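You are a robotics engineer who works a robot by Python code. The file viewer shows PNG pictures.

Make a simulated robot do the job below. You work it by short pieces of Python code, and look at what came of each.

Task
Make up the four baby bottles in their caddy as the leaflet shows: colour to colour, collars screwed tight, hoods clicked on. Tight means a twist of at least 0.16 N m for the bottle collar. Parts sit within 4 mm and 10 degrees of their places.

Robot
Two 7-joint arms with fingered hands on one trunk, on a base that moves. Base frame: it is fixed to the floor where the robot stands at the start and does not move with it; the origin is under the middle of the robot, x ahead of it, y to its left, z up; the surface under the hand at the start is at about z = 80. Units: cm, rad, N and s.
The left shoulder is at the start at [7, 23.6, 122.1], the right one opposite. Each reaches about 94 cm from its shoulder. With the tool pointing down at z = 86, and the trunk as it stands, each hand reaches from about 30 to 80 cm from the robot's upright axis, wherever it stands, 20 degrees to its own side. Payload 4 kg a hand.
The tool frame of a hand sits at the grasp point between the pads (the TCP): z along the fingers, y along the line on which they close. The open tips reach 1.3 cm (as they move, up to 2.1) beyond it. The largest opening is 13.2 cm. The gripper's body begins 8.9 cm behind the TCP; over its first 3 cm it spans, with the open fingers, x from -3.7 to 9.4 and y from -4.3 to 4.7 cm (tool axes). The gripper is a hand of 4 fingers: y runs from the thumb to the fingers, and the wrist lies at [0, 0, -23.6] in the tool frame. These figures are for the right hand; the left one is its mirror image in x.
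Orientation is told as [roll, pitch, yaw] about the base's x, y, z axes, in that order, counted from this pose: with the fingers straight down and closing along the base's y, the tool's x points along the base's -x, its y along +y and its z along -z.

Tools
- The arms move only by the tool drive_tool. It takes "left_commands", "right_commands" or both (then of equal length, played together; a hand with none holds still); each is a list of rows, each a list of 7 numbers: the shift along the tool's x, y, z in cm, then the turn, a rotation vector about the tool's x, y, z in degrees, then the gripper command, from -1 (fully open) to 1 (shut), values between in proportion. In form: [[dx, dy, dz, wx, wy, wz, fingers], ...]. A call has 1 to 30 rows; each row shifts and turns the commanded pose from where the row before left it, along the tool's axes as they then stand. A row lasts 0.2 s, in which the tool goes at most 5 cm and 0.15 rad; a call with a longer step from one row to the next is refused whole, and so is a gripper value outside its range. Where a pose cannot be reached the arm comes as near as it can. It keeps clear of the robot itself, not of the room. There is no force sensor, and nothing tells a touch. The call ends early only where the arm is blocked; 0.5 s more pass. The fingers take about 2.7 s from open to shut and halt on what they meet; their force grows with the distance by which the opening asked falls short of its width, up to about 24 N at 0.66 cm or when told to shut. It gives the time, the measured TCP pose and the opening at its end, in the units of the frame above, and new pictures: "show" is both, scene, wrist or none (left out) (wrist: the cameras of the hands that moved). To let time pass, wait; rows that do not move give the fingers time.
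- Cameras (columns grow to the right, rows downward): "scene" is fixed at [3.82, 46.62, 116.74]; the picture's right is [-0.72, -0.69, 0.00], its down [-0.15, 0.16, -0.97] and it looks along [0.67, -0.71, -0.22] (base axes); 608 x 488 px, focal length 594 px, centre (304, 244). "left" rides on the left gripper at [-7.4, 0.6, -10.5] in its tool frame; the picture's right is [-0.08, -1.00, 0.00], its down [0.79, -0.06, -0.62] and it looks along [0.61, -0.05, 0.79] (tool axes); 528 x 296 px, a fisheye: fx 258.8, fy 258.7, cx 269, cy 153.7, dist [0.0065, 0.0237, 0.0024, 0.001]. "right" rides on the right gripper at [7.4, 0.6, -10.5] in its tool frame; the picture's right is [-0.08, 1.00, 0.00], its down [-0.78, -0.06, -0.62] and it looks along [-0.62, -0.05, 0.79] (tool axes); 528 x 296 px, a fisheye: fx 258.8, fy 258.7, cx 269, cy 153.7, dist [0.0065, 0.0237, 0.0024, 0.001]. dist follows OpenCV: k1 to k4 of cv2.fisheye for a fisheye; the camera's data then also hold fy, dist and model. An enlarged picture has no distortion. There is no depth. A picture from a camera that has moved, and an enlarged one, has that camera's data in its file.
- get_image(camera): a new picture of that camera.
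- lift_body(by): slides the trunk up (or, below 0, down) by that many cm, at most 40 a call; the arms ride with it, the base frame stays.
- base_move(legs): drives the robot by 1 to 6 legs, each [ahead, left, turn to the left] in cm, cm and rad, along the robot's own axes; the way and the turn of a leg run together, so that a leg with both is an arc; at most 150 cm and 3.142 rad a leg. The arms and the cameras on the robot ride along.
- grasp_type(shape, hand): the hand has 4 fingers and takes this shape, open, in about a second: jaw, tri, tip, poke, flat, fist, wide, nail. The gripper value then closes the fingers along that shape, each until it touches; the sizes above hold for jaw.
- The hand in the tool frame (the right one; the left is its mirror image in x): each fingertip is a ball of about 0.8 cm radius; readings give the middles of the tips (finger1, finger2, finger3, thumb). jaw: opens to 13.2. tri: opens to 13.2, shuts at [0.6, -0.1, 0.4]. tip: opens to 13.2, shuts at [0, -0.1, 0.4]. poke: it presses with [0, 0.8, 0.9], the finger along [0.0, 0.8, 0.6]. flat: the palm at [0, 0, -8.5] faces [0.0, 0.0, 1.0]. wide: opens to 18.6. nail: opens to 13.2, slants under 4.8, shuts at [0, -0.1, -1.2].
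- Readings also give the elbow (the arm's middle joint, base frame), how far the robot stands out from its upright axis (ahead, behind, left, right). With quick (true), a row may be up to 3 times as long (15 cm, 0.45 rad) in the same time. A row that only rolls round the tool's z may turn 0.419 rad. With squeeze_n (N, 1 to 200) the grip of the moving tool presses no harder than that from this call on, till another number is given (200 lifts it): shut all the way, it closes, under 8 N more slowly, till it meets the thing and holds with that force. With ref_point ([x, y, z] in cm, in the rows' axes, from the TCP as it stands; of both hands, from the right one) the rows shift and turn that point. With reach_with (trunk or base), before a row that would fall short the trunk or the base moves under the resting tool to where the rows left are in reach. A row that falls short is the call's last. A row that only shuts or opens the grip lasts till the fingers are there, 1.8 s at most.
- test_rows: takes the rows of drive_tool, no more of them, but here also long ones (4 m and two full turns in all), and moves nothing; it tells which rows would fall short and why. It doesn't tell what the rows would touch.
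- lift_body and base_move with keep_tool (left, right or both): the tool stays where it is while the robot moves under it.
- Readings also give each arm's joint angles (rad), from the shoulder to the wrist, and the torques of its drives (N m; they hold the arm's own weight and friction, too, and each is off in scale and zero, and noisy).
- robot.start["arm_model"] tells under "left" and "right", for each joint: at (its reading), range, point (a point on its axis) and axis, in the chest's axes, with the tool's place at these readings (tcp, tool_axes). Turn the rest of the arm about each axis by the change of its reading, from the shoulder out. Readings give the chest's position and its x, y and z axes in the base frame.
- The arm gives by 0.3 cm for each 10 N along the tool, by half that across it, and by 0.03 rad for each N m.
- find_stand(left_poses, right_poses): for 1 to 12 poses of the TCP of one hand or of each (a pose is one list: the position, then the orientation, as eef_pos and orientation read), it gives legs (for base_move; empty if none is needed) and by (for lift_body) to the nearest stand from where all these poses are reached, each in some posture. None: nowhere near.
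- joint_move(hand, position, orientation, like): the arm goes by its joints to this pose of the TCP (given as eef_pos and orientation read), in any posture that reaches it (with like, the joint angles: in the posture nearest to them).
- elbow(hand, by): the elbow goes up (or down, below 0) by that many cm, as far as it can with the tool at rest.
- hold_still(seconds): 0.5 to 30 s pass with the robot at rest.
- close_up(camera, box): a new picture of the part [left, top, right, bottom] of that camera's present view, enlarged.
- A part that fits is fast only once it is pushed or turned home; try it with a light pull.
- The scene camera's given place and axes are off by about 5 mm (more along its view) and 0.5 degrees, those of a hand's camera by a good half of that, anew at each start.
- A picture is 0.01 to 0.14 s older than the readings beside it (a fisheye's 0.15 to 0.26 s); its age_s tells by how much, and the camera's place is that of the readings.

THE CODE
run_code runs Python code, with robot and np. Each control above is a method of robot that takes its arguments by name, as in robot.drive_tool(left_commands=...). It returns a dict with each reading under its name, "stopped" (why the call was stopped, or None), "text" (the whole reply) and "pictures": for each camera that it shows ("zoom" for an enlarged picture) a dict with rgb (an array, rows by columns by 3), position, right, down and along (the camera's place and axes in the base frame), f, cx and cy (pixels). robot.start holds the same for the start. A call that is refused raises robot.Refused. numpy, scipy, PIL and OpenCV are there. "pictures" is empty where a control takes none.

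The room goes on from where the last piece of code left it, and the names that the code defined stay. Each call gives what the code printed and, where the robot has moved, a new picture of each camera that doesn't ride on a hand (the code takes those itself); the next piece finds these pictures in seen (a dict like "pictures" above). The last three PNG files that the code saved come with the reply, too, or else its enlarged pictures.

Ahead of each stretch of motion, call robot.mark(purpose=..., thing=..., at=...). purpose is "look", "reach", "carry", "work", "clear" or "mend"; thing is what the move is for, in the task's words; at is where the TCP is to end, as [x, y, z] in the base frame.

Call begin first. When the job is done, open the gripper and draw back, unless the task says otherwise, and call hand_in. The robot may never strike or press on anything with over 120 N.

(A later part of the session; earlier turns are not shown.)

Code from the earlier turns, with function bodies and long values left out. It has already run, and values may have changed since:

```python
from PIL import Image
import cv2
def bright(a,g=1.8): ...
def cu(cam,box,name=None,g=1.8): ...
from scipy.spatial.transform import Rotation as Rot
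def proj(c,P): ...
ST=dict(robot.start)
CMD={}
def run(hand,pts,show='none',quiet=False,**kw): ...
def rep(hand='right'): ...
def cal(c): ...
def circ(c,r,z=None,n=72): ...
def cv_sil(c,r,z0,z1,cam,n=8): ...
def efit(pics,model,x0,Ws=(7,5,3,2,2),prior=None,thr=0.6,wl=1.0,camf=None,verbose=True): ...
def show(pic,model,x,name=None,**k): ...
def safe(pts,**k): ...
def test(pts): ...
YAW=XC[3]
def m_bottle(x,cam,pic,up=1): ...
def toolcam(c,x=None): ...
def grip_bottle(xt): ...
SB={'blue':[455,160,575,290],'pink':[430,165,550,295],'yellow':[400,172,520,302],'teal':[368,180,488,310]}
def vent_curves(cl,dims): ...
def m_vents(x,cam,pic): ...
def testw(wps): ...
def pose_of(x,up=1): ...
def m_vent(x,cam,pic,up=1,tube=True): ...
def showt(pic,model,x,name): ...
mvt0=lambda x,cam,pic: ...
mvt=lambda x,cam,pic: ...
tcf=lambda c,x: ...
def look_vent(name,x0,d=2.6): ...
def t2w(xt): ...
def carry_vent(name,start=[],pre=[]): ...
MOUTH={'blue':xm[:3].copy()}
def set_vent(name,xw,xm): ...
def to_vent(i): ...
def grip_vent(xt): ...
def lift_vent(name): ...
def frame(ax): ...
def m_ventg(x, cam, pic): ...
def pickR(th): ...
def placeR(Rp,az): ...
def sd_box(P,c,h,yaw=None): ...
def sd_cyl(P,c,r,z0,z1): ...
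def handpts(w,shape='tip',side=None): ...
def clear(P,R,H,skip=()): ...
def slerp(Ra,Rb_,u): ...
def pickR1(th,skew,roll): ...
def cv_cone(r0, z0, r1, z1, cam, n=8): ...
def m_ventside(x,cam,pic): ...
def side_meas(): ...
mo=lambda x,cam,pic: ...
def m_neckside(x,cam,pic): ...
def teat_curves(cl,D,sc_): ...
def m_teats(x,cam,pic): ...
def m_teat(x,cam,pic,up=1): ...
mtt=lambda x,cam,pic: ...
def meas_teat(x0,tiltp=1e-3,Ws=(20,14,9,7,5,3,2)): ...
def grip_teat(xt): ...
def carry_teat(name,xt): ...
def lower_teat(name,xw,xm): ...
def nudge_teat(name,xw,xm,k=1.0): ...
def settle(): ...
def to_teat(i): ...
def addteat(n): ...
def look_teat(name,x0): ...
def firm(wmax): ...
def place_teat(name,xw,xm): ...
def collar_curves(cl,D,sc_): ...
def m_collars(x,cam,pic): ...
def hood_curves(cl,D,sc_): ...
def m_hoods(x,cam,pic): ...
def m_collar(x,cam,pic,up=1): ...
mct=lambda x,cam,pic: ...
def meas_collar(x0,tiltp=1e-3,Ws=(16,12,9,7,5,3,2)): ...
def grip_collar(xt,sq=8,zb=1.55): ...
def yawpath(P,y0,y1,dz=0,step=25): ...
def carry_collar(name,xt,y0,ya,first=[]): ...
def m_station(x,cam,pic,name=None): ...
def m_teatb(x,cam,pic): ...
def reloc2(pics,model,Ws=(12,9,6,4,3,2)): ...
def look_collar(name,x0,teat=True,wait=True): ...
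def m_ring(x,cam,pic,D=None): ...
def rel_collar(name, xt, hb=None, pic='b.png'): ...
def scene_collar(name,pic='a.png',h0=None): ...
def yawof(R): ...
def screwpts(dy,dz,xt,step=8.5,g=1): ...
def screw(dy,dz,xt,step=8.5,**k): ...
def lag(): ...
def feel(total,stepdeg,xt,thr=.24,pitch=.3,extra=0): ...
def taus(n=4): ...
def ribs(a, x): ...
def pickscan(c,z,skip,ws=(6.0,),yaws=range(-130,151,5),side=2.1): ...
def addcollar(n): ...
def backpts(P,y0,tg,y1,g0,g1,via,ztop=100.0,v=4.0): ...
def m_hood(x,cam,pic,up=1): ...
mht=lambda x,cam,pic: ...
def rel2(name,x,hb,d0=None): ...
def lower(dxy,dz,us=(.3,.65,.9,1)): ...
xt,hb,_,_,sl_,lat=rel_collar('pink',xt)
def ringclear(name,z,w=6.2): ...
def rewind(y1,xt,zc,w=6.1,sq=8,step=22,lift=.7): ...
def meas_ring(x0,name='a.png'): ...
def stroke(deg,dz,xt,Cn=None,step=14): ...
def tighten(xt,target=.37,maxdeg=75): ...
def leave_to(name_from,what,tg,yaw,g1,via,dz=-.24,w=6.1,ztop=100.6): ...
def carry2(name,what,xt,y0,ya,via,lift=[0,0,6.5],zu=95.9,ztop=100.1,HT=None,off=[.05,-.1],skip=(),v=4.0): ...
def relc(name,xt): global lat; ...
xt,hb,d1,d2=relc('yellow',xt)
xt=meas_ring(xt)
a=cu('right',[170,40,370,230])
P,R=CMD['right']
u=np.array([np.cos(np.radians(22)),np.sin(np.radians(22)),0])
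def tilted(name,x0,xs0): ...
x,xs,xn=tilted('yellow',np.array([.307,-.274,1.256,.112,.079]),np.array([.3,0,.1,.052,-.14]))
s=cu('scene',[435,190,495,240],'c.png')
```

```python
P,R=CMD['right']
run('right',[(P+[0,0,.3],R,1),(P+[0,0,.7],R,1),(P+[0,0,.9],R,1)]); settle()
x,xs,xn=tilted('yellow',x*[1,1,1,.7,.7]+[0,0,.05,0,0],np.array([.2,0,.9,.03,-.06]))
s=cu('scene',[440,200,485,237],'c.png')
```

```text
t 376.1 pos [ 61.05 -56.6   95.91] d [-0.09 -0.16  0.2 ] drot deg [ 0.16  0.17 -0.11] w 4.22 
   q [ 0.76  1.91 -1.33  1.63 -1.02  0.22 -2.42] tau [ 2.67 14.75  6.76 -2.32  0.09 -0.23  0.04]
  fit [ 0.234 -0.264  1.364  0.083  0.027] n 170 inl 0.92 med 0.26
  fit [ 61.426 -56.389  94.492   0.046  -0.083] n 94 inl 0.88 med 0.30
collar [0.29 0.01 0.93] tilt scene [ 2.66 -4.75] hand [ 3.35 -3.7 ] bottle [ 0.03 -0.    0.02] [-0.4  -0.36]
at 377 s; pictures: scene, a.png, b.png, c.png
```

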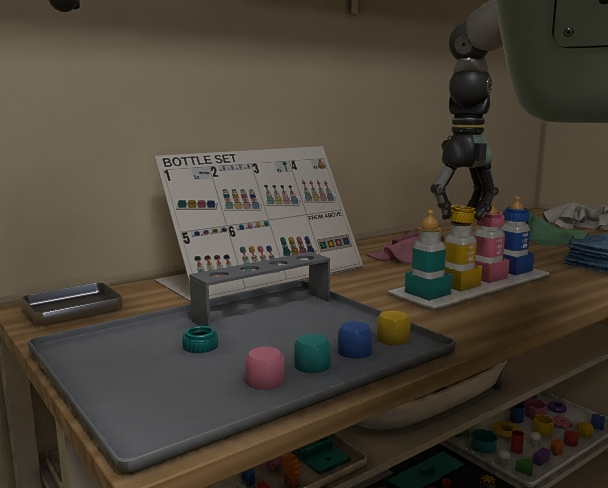

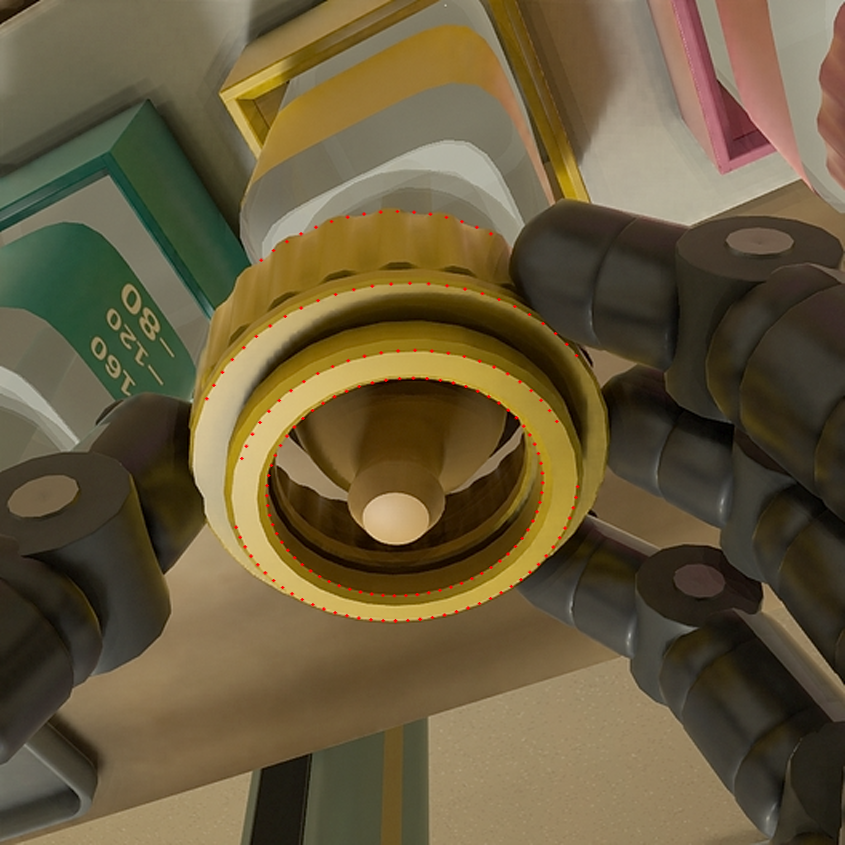

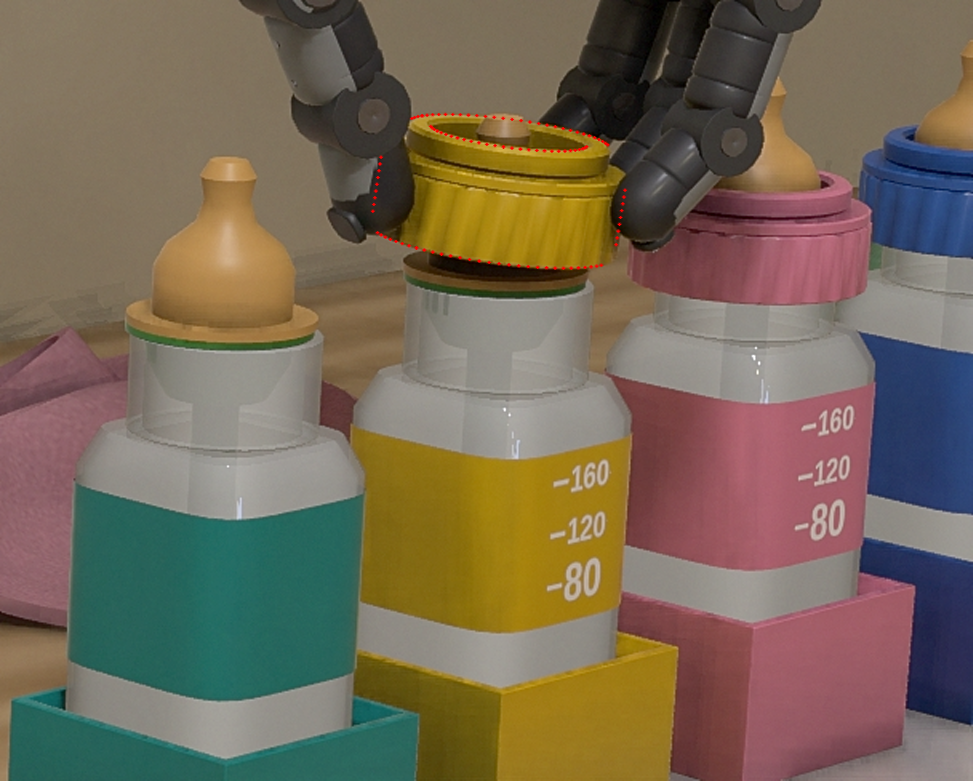

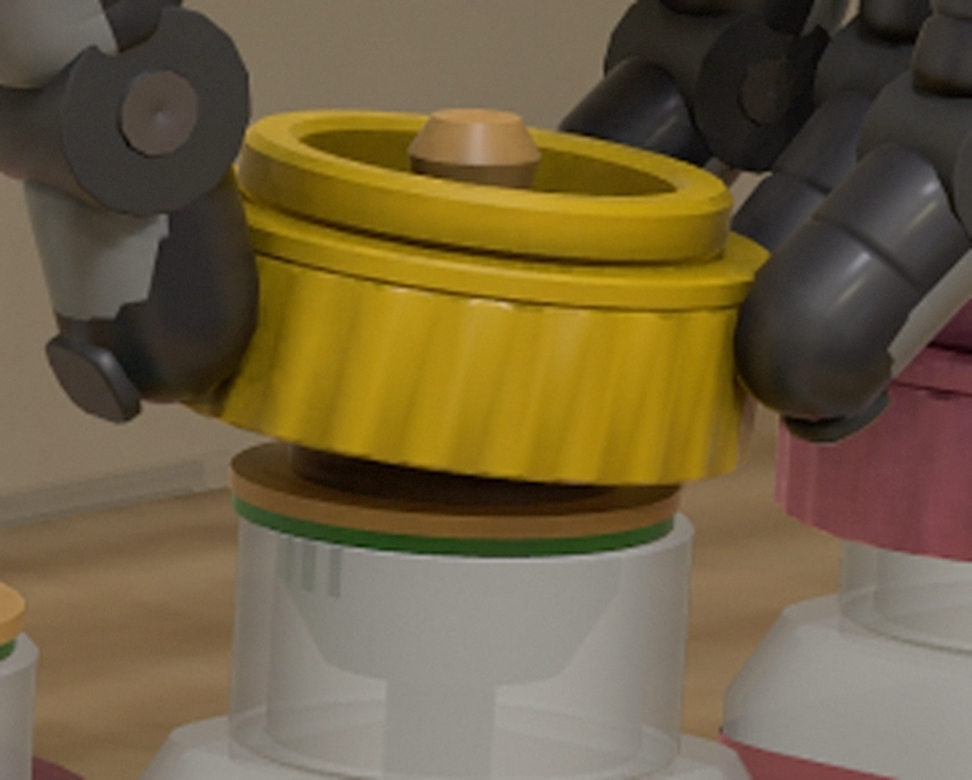

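```python
def flange_neck(name,pic='c.png'):
    b=SB[name]; s=cu('scene',[b[0]+38,b[1]+28,b[2]-38,b[1]+72]); o=np.zeros(3)
    def mf(y,cam,pic_):
        cl=cam-y[:3]; return [(y[:3]+P_,T,m) for P_,T,m in cv_sil(o,y[3],.13,.27,cl,6)]
    def mn(y,cam,pic_):
        cl=cam-y[:3]; return [(y[:3]+P_,T,m) for P_,T,m in cv_sil(o,y[3],-1.5,-.15,cl,14)]
    xf=efit([s],mf,np.r_[MOUTH[name],2.03],prior=[9,.001,.001,1],Ws=(12,8,5,3,2),verbose=False)
    xn=efit([s],mn,np.r_[MOUTH[name],2.05],prior=[9,.001,.001,1],Ws=(12,8,5,3,2),verbose=False)
    show(s,lambda _,cam,p:mf(xf,cam,p)+mn(xn,cam,p),0,pic)
    print('flange %.3f r %.2f neck %.3f r %.2f (along az29)'%(-(xf[:3]-MOUTH[name])@lat,xf[3],-(xn[:3]-MOUTH[name])@lat,xn[3])); return xf,xn
xf,xn_=flange_neck('yellow'); print('collar %.3f'%(-(xs[:3]-MOUTH['yellow'])@lat),lat)
d1,d2=rel2('yellow',x,xs[2]-MOUTH['yellow'][2])
```

```text
flange 0.148 r 2.02 neck 0.030 r 2.04 (along az29)
collar 0.259 [-0.87 -0.48  0.  ]
bottle-collar [-0.13 -0.28] nipple-collar [-0.12 -0.02] sideways band 0.25 nipple 0.11 yaw 0.7
at 377 s; pictures: c.png, a.png
```

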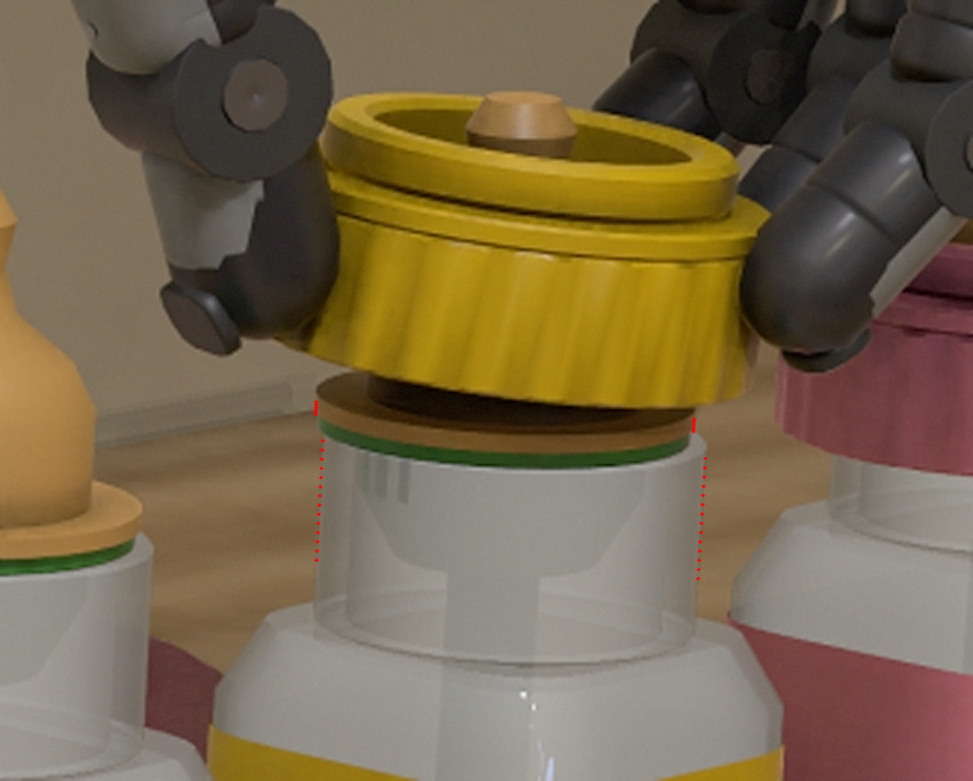

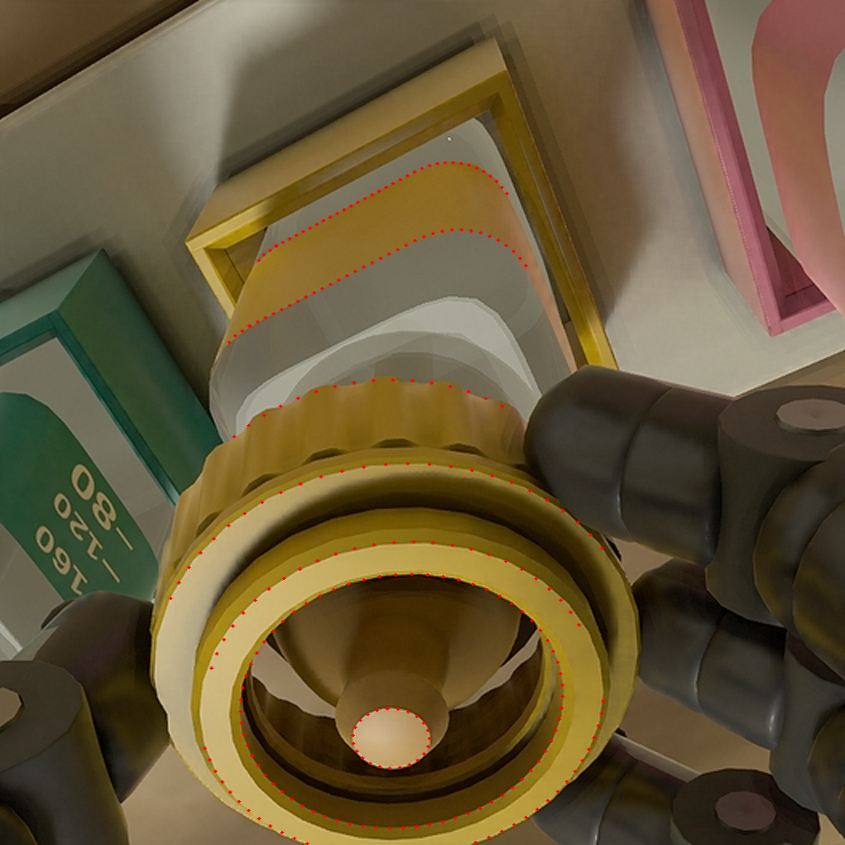

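```python
def movek(x,dK,dw=(0,0),us=(.3,.7,1)):
    P,R=CMD['right']; K=P+R@x[:3]; pts=[]
    for u in us:
        Rk=Rot.from_rotvec(np.radians(np.r_[dw,0])*u).as_matrix()@R; pts.append((K+np.array(dK)*u-Rk@x[:3],Rk,1))
    safe(pts,quiet=True); settle(); rep()
def rel3(x,hb,pic='a.png'):
    # x: collar in the tool frame; offsets of neck and teat from the middle of its opening, in world axes, for a leaning hand
    a=cu('right',[190,10,350,190]); P,R=CMD['right']; cc=toolcam(a); cw=dict(cc)
    cw['position']=R@(cc['position']-x[:3])
    for k in('right','down','along'): cw[k]=R@cc[k]
    cf=lambda c,y:cw
    mb=lambda y,cam,pic:m_bottle(y,cam,pic)[2:]
    mt_=lambda y,cam,pic:[(y[:3]+circ(np.zeros(3),.395,n=24),np.gradient(circ(np.zeros(3),.395,n=24),axis=0),np.ones(24,bool))]
    g=cv2.GaussianBlur(a['rgb'].astype(np.float32),(0,0),1.2); gm=np.sqrt((cv2.Sobel(g,cv2.CV_32F,1,0)**2+cv2.Sobel(g,cv2.CV_32F,0,1)**2).sum(2))
    def score(model,y):
        Q=np.concatenate([c[0][c[2]] for c in model(y,cw['position'],a)]); uv=proj(cw,Q).astype(np.float32)
        return np.sqrt(cv2.remap(gm,uv[:,:1]-.5,uv[:,1:]-.5,cv2.INTER_LINEAR)).mean()
    gr=np.arange(-.6,.61,.05)
    b=max((score(mt_,np.r_[i,j,3.75-hb]),i,j) for i in gr for j in gr)
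    xe=efit([a],mt_,[b[1],b[2],3.75-hb],camf=cf,prior=[9,9,.01],Ws=(4,3,2),verbose=False)
    b=max((score(mb,np.r_[i,j,-hb,YAW+k,0,0]),i,j,k) for i in gr[::2] for j in gr[::2] for k in(-.06,0,.06))
    xb_=efit([a],mb,[b[1],b[2],-hb,YAW+b[3],0,0],camf=cf,prior=[9,9,.01,1,.002,.002],Ws=(6,4,3,2),verbose=False)
    print('neck-collar',xb_[:2],'teat-collar',xe[:2],'| along az29: neck %.2f teat %.2f'%(-xb_[:3]@lat,-xe@lat),'yaw %.1f'%np.degrees(xb_[3]-YAW))
    im=cv2.resize(bright(a['rgb'],1.3),None,fx=1.6,fy=1.6,interpolation=cv2.INTER_CUBIC)
    for Q,T,m in mb(xb_,cw['position'],a)+mt_(xe,0,0):
        if m.any():
            for p in proj(cw,Q[m])*1.6-.5: cv2.circle(im,tuple((p*16).astype(int)),17,(255,0,0),-1,cv2.LINE_AA,4)
    Image.fromarray(im).save(pic); return xb_[:2],xe[:2]
print(rel3(x,.93))
movek(x,[-.12,-.02,-.33],(-6.3,4.1))
x,xs,xn=tilted('yellow',x,np.array([.17,0,.6,-.05,0])); hb=xs[2]-MOUTH['yellow'][2]
xf,xn_=flange_neck('yellow'); print('collar %.3f'%(-(xs[:3]-MOUTH['yellow'])@lat))
d1,d2=rel3(x,hb)
```

```text
neck-collar [-0.13 -0.28] teat-collar [-0.11 -0.02] | along az29: neck -0.25 teat -0.11 yaw 0.6
(array([-0.13, -0.28]), array([-0.11, -0.02]))
t 378.0 pos [ 60.96 -56.45  95.62] d [-0.15 -0.14  0.22] drot deg [-0.09 -0.15 -0.09] w 4.22 
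   q [ 0.72  1.85 -1.24  1.64 -1.15  0.08 -2.37] tau [ 5.   14.94  7.01 -2.06 -0.13 -0.46  0.07]
  fit [ 0.23  -0.264  1.369  0.082  0.026] n 168 inl 0.95 med 0.27
  fit [ 61.187 -56.39   94.113  -0.066  -0.012] n 85 inl 0.92 med 0.27
collar [0.05 0.   0.55] tilt scene [-3.8  -0.71] hand [ 3.32 -3.62] bottle [ 0.03 -0.    0.02] [-0.38 -0.37]
flange 0.022 r 2.08 neck 0.030 r 2.04 (along az29)
collar 0.049
neck-collar [ 0.04 -0.19] teat-collar [0.07 0.05] | along az29: neck -0.06 teat 0.09 yaw 0.6
at 378 s; pictures: scene, b.png, c.png, a.png
```

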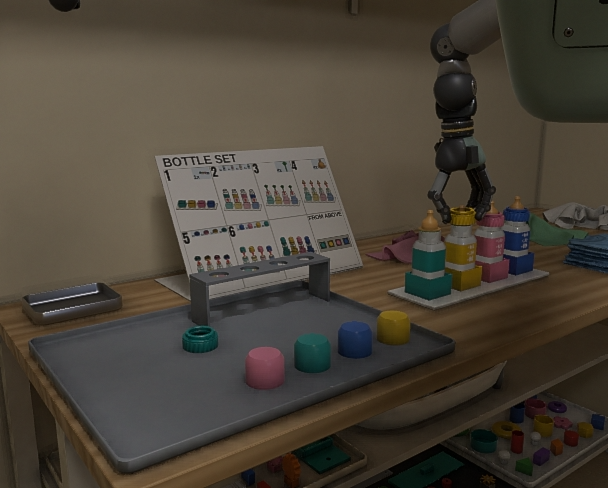

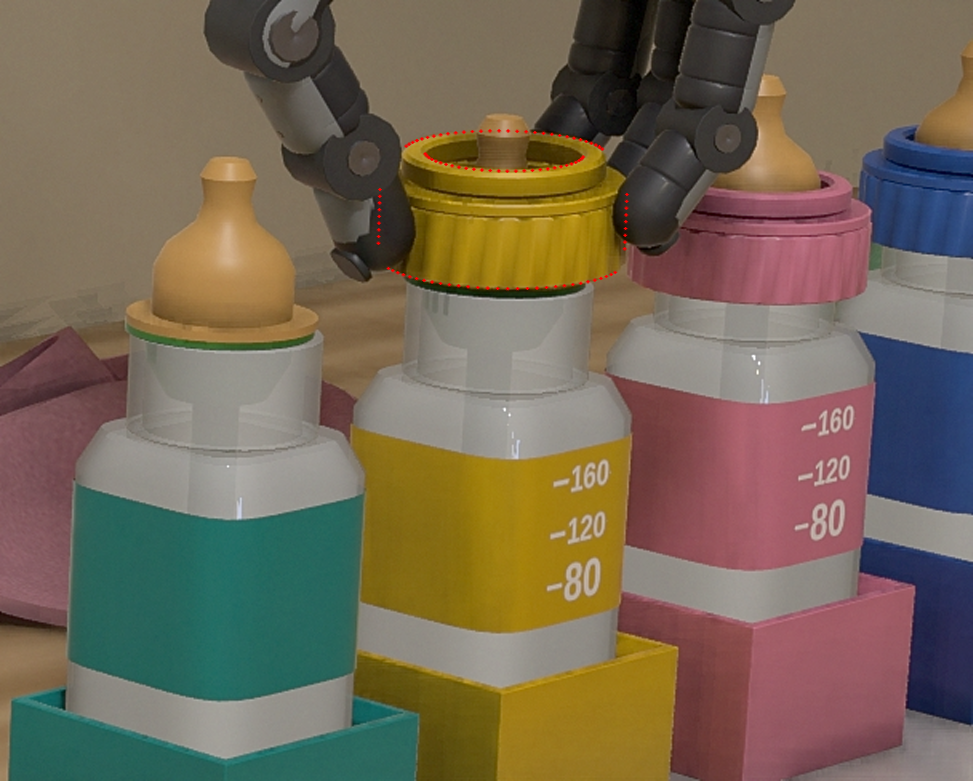

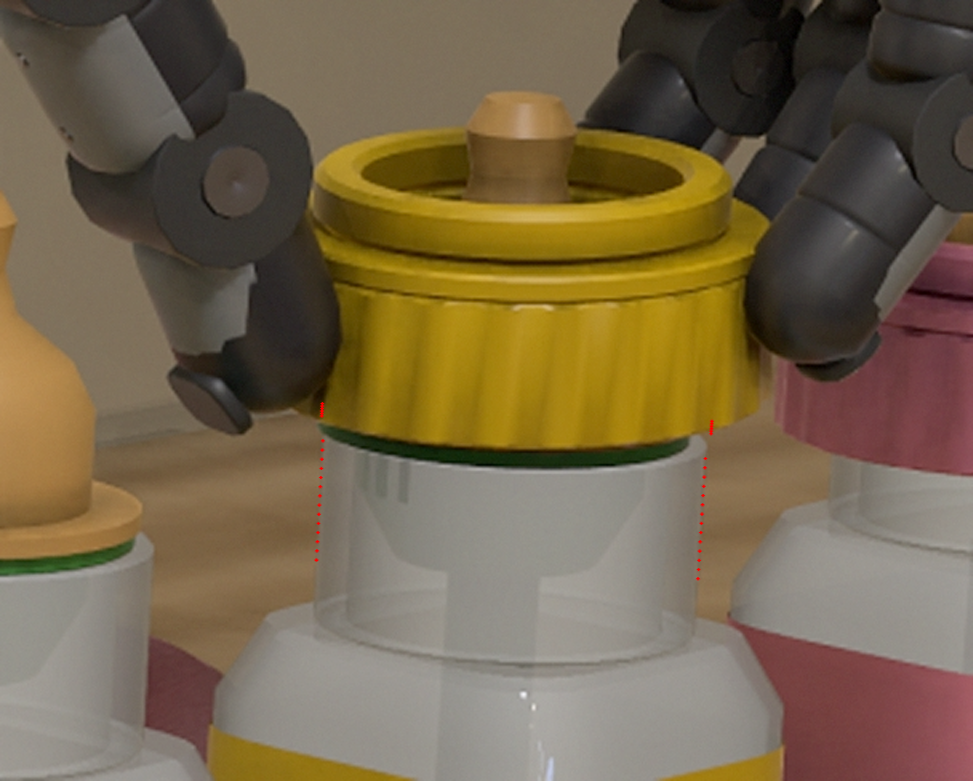

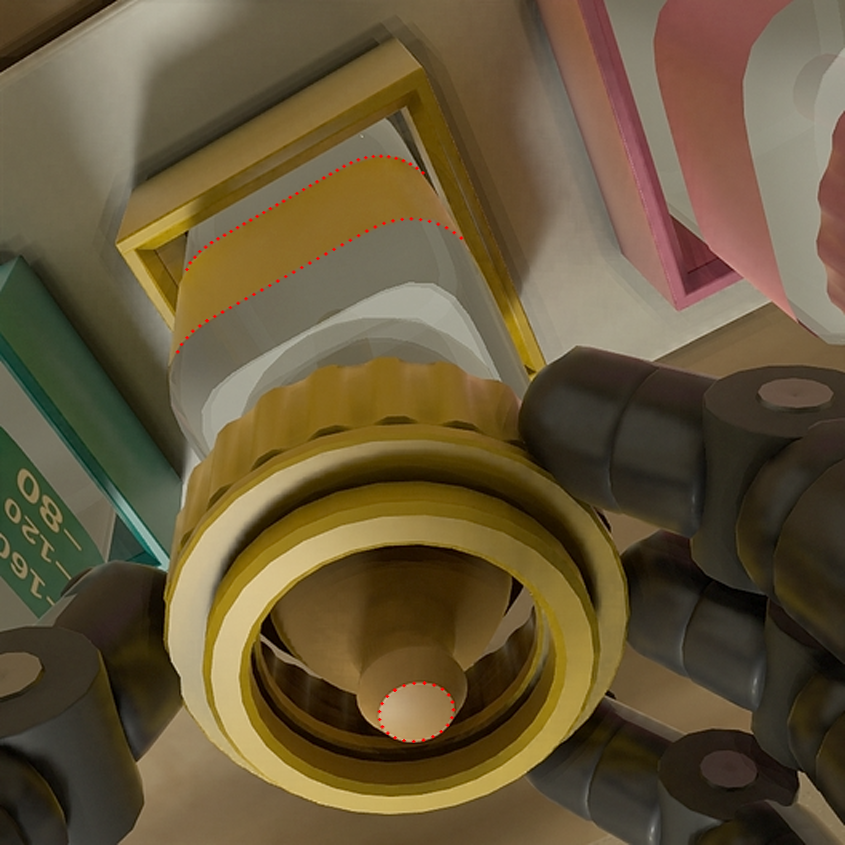

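```python
P,R=CMD['right']; d=np.array([.06,.09,0])
run('right',[(P+d-[0,0,.05],R,1),(P+d-[0,0,.2],R,1),(P+d-[0,0,.42],R,1)],quiet=True); settle(); rep()
x,xs,xn=tilted('yellow',x,np.array([.12,0,.13,-.06,0])); hb=xs[2]-MOUTH['yellow'][2]
d1,d2=rel3(x,hb)
```

```text
t 379.3 pos [ 61.12 -56.3   95.28] d [-0.05 -0.08  0.3 ] drot deg [-0.18 -0.09 -0.09] w 4.23 
   q [ 0.72  1.84 -1.24  1.63 -1.15  0.08 -2.37] tau [ 3.83 13.9   6.36 -1.3  -0.12 -0.41  0.15]
  fit [ 0.21  -0.259  1.338  0.069  0.01 ] n 169 inl 0.93 med 0.27
  fit [ 61.414 -56.389  93.858  -0.068   0.01 ] n 87 inl 0.93 med 0.25
collar [0.28 0.01 0.3 ] tilt scene [-3.9   0.56] hand [ 3.13 -2.5 ] bottle [ 0.02 -0.    0.02] [-0.34 -0.35]
neck-collar [-0.13 -0.29] teat-collar [-0.27 -0.15] | along az29: neck -0.26 teat -0.31 yaw 0.6
at 379 s; pictures: scene, b.png, a.png
```

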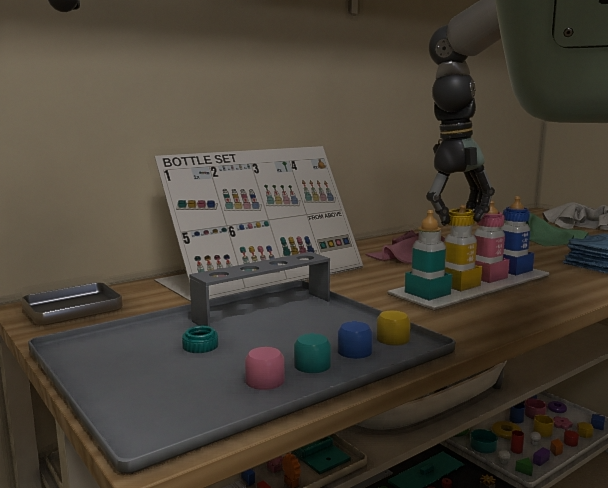

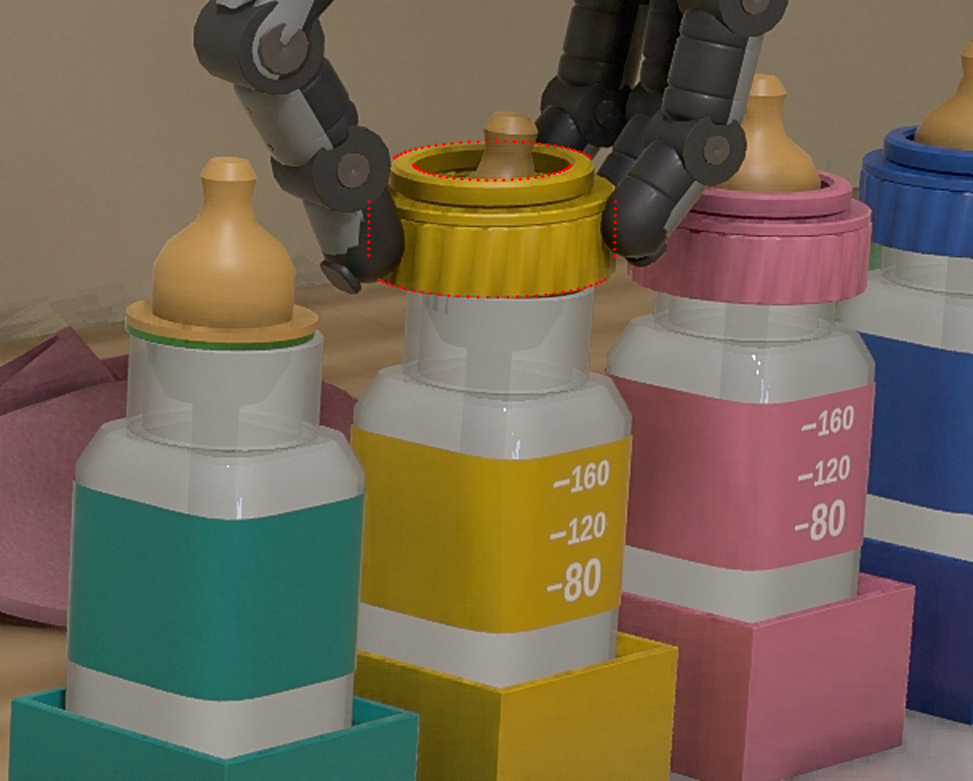

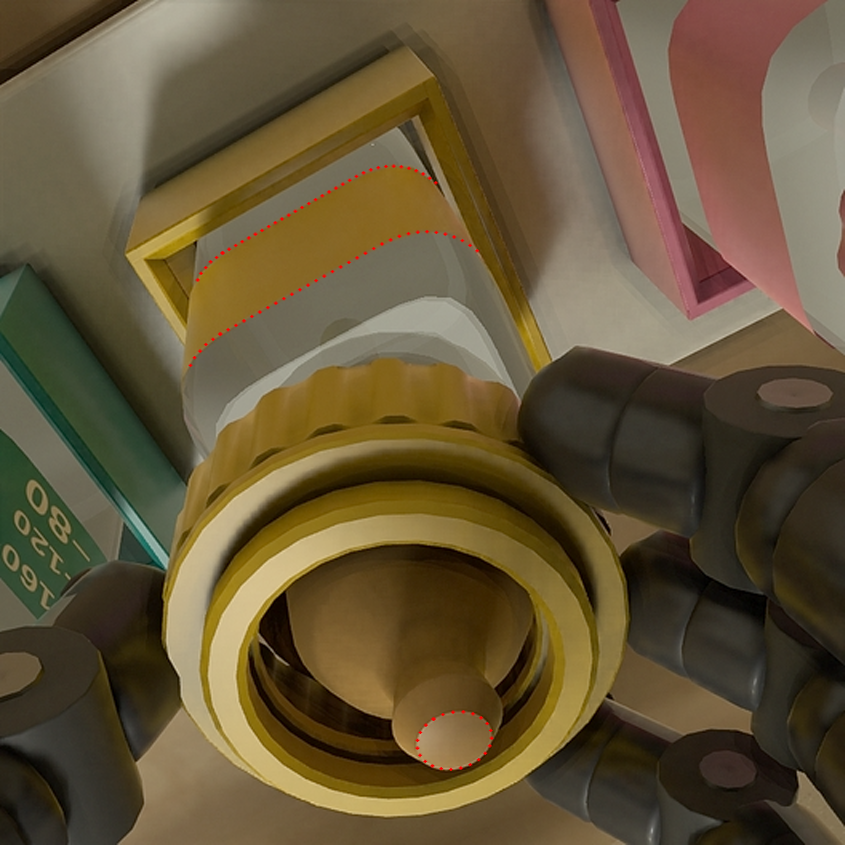

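```python
x=np.array([.225,-.263,1.365,.08,.024])
P,R=CMD['right']; R2=Rot.from_rotvec(np.radians([-3.7,1.3,0])).as_matrix()@R
print(clear(P-[0,0,.6],R2,handpts(5.3,'jaw',1.6),('top yellow','neck yellow')))
movek(x,[-.04,0,.31],(-3.7,1.3),us=(.5,1))
x,xs,xn=tilted('yellow',x,np.array([.22,0,.44,-.125,0.01])); hb=xs[2]-MOUTH['yellow'][2]
d1,d2=rel3(x,hb); s=cu('scene',[438,200,483,237],'c.png')
```

```text
[(1.49, 'top teal', (0.0, -5.0, -3.0)), (1.62, 'body yellow', (0.0, -4.0, 0.0)), (1.92, 'neck teal', (0.0, -5.0, -2.0))]
t 380.7 pos [ 61.01 -56.14  95.56] d [-0.16 -0.01  0.27] drot deg [ 0.32  0.06 -0.03] w 4.23 
   q [ 0.7   1.81 -1.2   1.65 -1.21  0.01 -2.33] tau [ 4.58 15.93  6.68 -0.84 -0.08 -0.51  0.1 ]
  fit [ 0.222 -0.273  1.368  0.079  0.02 ] n 168 inl 0.93 med 0.26
  fit [ 61.671 -56.391  93.94   -0.069  -0.01 ] n 88 inl 0.69 med 0.51
collar [0.54 0.   0.38] tilt scene [-3.94 -0.56] hand [ 3.34 -3.25] bottle [ 0.03 -0.    0.02] [-0.38 -0.35]
neck-collar [-0.03 -0.35] teat-collar [-0.06 -0.16] | along az29: neck -0.20 teat -0.13 yaw 0.4
at 381 s; pictures: scene, b.png, a.png, c.png
```

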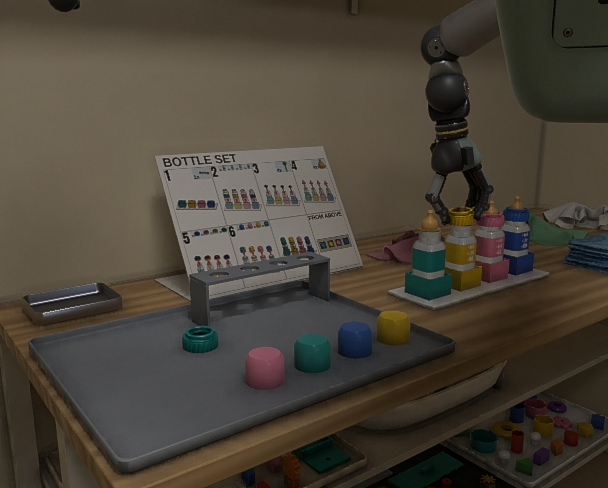

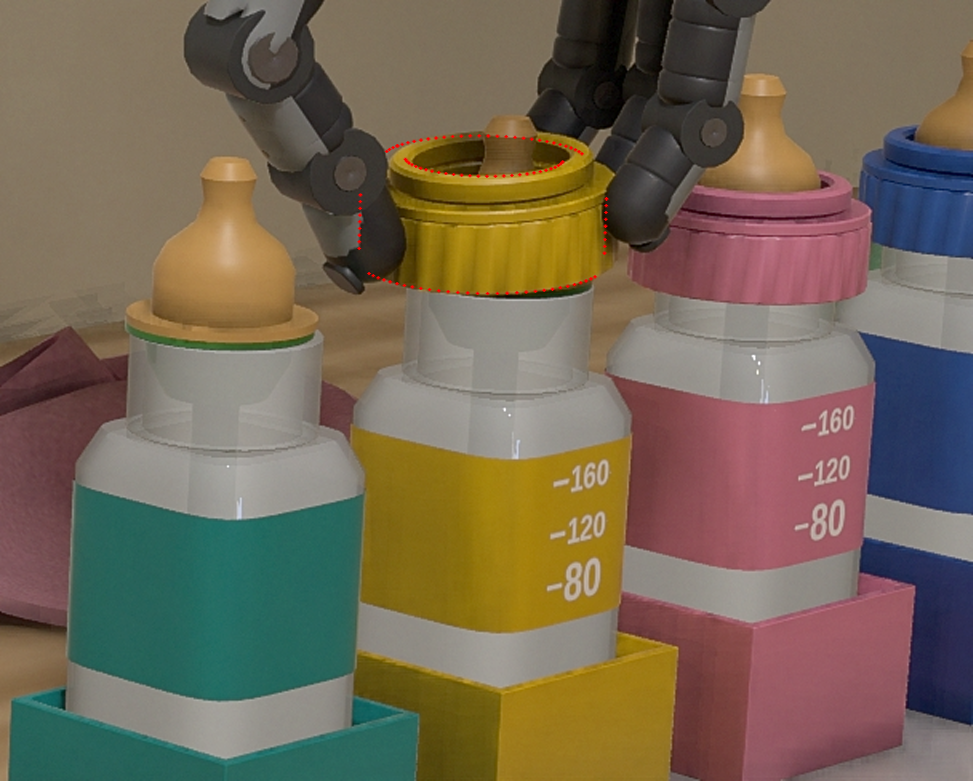

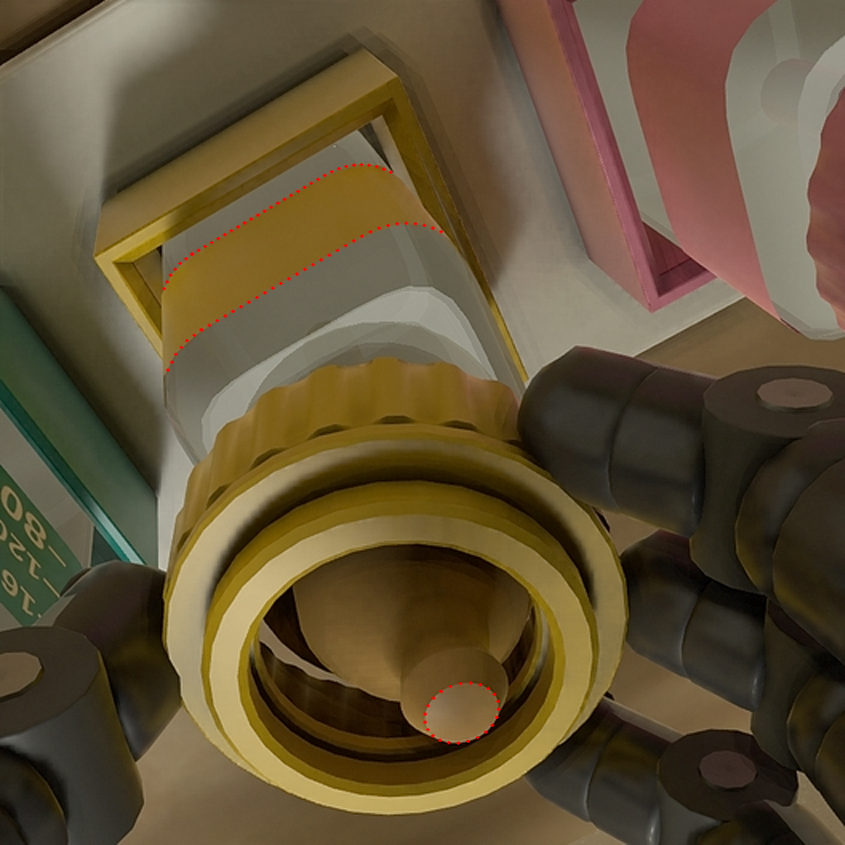

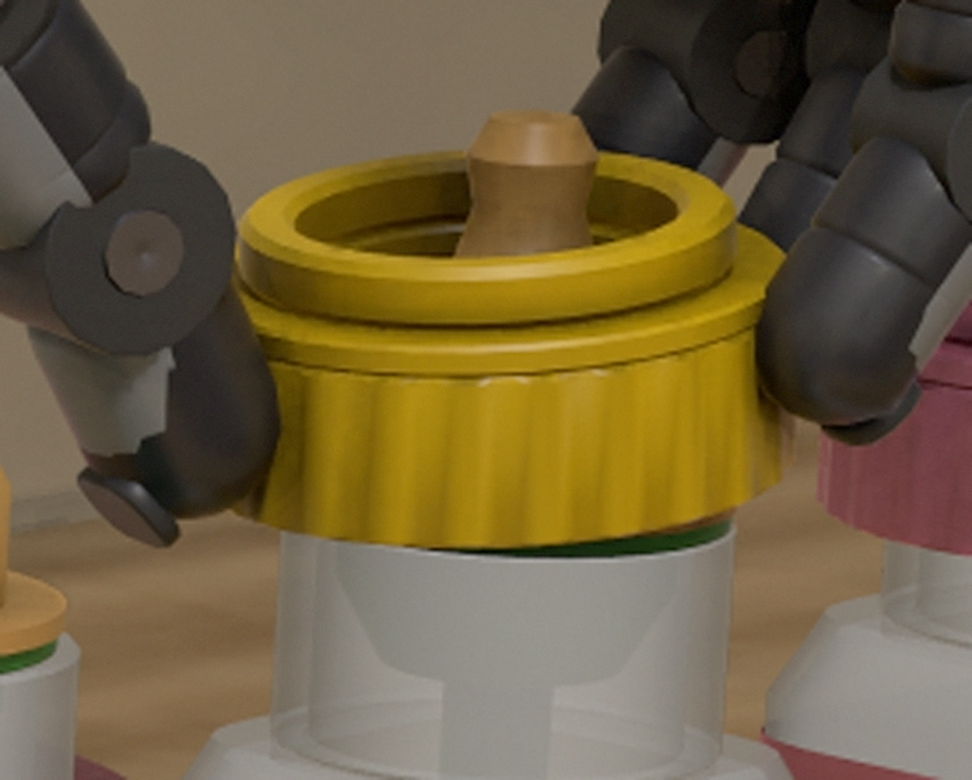

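```python
def collar_scene(name,xs0,pic='b.png'):
    b=SB[name]; s=cu('scene',[b[0]+30,b[1]+22,b[2]-30,b[1]+82]); best=None
    def q(xs):
        g=cv2.GaussianBlur(s['rgb'].astype(np.float32),(0,0),2); gm=np.sqrt((cv2.Sobel(g,cv2.CV_32F,1,0)**2+cv2.Sobel(g,cv2.CV_32F,0,1)**2).sum(2)); c=cal(s)
        Q=np.concatenate([k[0][k[2]] for k in m_collar(xs,c['position'],s)]); uv=proj(c,Q).astype(np.float32)
        return np.sqrt(cv2.remap(gm,uv[:,:1]-.5,uv[:,1:]-.5,cv2.INTER_LINEAR)).mean()
    for dx in(-.15,0,.15):
        for dz in(-.1,0,.1):
            xs=efit([s],m_collar,np.r_[MOUTH[name]+xs0[:3]+[dx,0,dz],xs0[3:]],prior=[9,.02,9,.03,.03],Ws=(10,7,5,3,2),verbose=False); v=q(xs)
            if best is None or v>best[0]: best=(v,xs)
    xs=best[1]; show(s,m_collar,xs,pic); print('collar',xs[:3]-MOUTH[name],'along az29 %.2f'%(-(xs[:3]-MOUTH[name])@lat),'tilt',np.degrees(xs[3:])); return xs
xs=collar_scene('yellow',np.array([.1,.25,.47,-.125,.01])); hb=xs[2]-MOUTH['yellow'][2]
d1,d2=rel3(x,hb)
```

```text
collar [0.08 0.25 0.53] along az29 0.19 tilt [-6.84  1.19]
neck-collar [-0.07 -0.34] teat-collar [-0.18 -0.12] | along az29: neck -0.23 teat -0.22 yaw 0.5
at 381 s; pictures: b.png, a.png
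```

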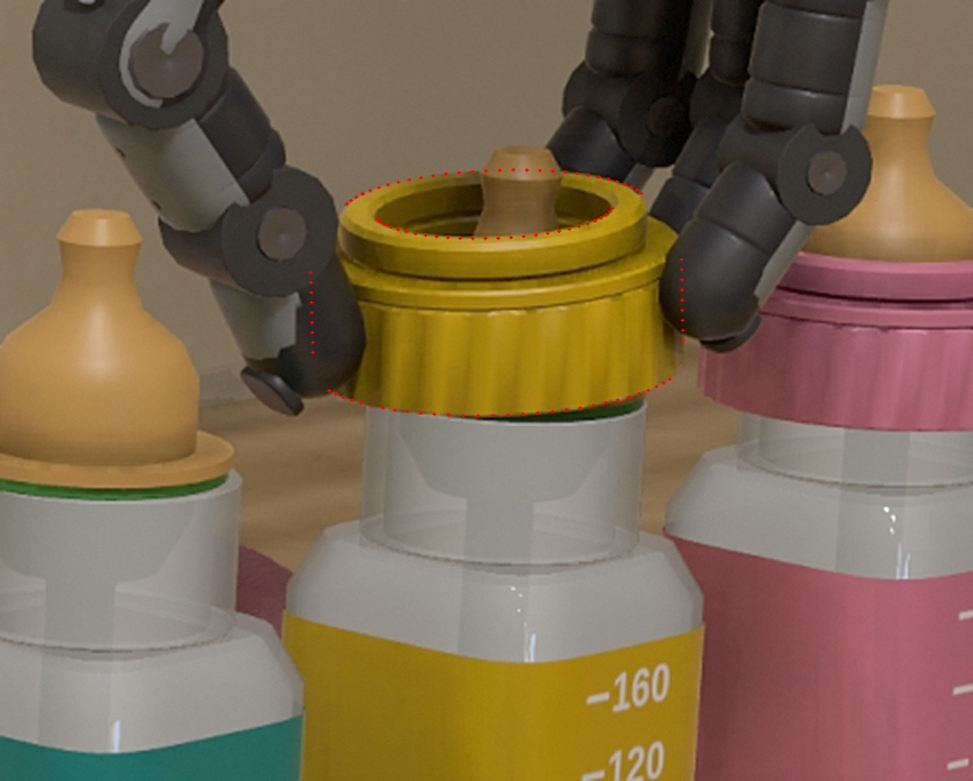

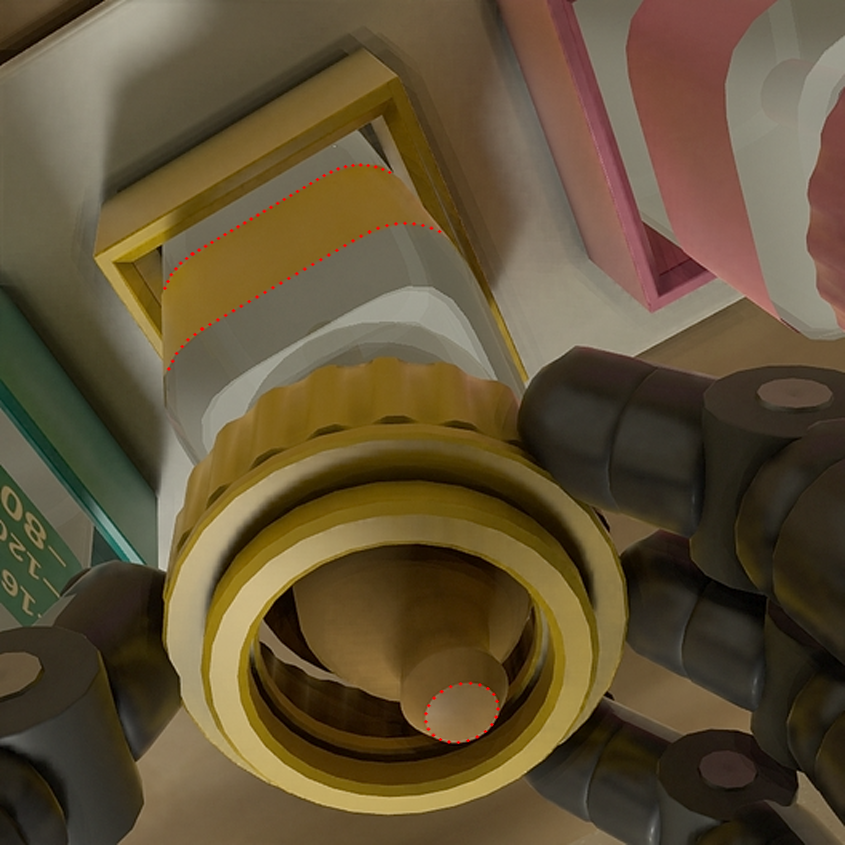

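```python
P,R=CMD['right']
run('right',[(P+d,R,1) for d in np.array([[-.1,-.04,-.06],[-.11,-.05,-.16],[-.09,-.17,-.16],[-.05,-.28,-.16]])],quiet=True); settle(); rep()
xq=efit([cu('right',[170,40,370,230])],m_ring,x,camf=tcf,prior=[9,9,9,1,1],Ws=(8,5,3,2,2))
xs=collar_scene('yellow',np.array([.03,0,.37,-.12,.02])); hb=xs[2]-MOUTH['yellow'][2]
d1,d2=rel3(xq,hb); xf,xn_=flange_neck('yellow')
```

```text
t 382.4 pos [ 60.88 -56.48  95.44] d [-0.24 -0.07  0.31] drot deg [ 0.32  0.06 -0.03] w 4.25 
   q [ 0.7   1.81 -1.21  1.65 -1.2   0.01 -2.34] tau [ 4.93 15.44  6.74 -1.52 -0.11 -0.5   0.08]
  fit [ 0.218 -0.29   1.352  0.065  0.013] n 165 inl 0.95 med 0.26
collar [-0.05  0.    0.33] along az29 -0.04 tilt [-7.32  1.95]
neck-collar [ 0.11 -0.24] teat-collar [-0.02 -0.15] | along az29: neck -0.02 teat -0.09 yaw 0.6
code22:28: RuntimeWarning: invalid value encountered in arccos
  d=cam[:2]-np.array(c[:2]); D=np.linalg.norm(d); a0=np.arctan2(d[1],d[0]); da=np.arccos(min(r/D,1)); out=[]
flange -0.006 r 1.95 neck -0.045 r 2.04 (along az29)
at 382 s; pictures: scene, b.png, a.png, c.png
```

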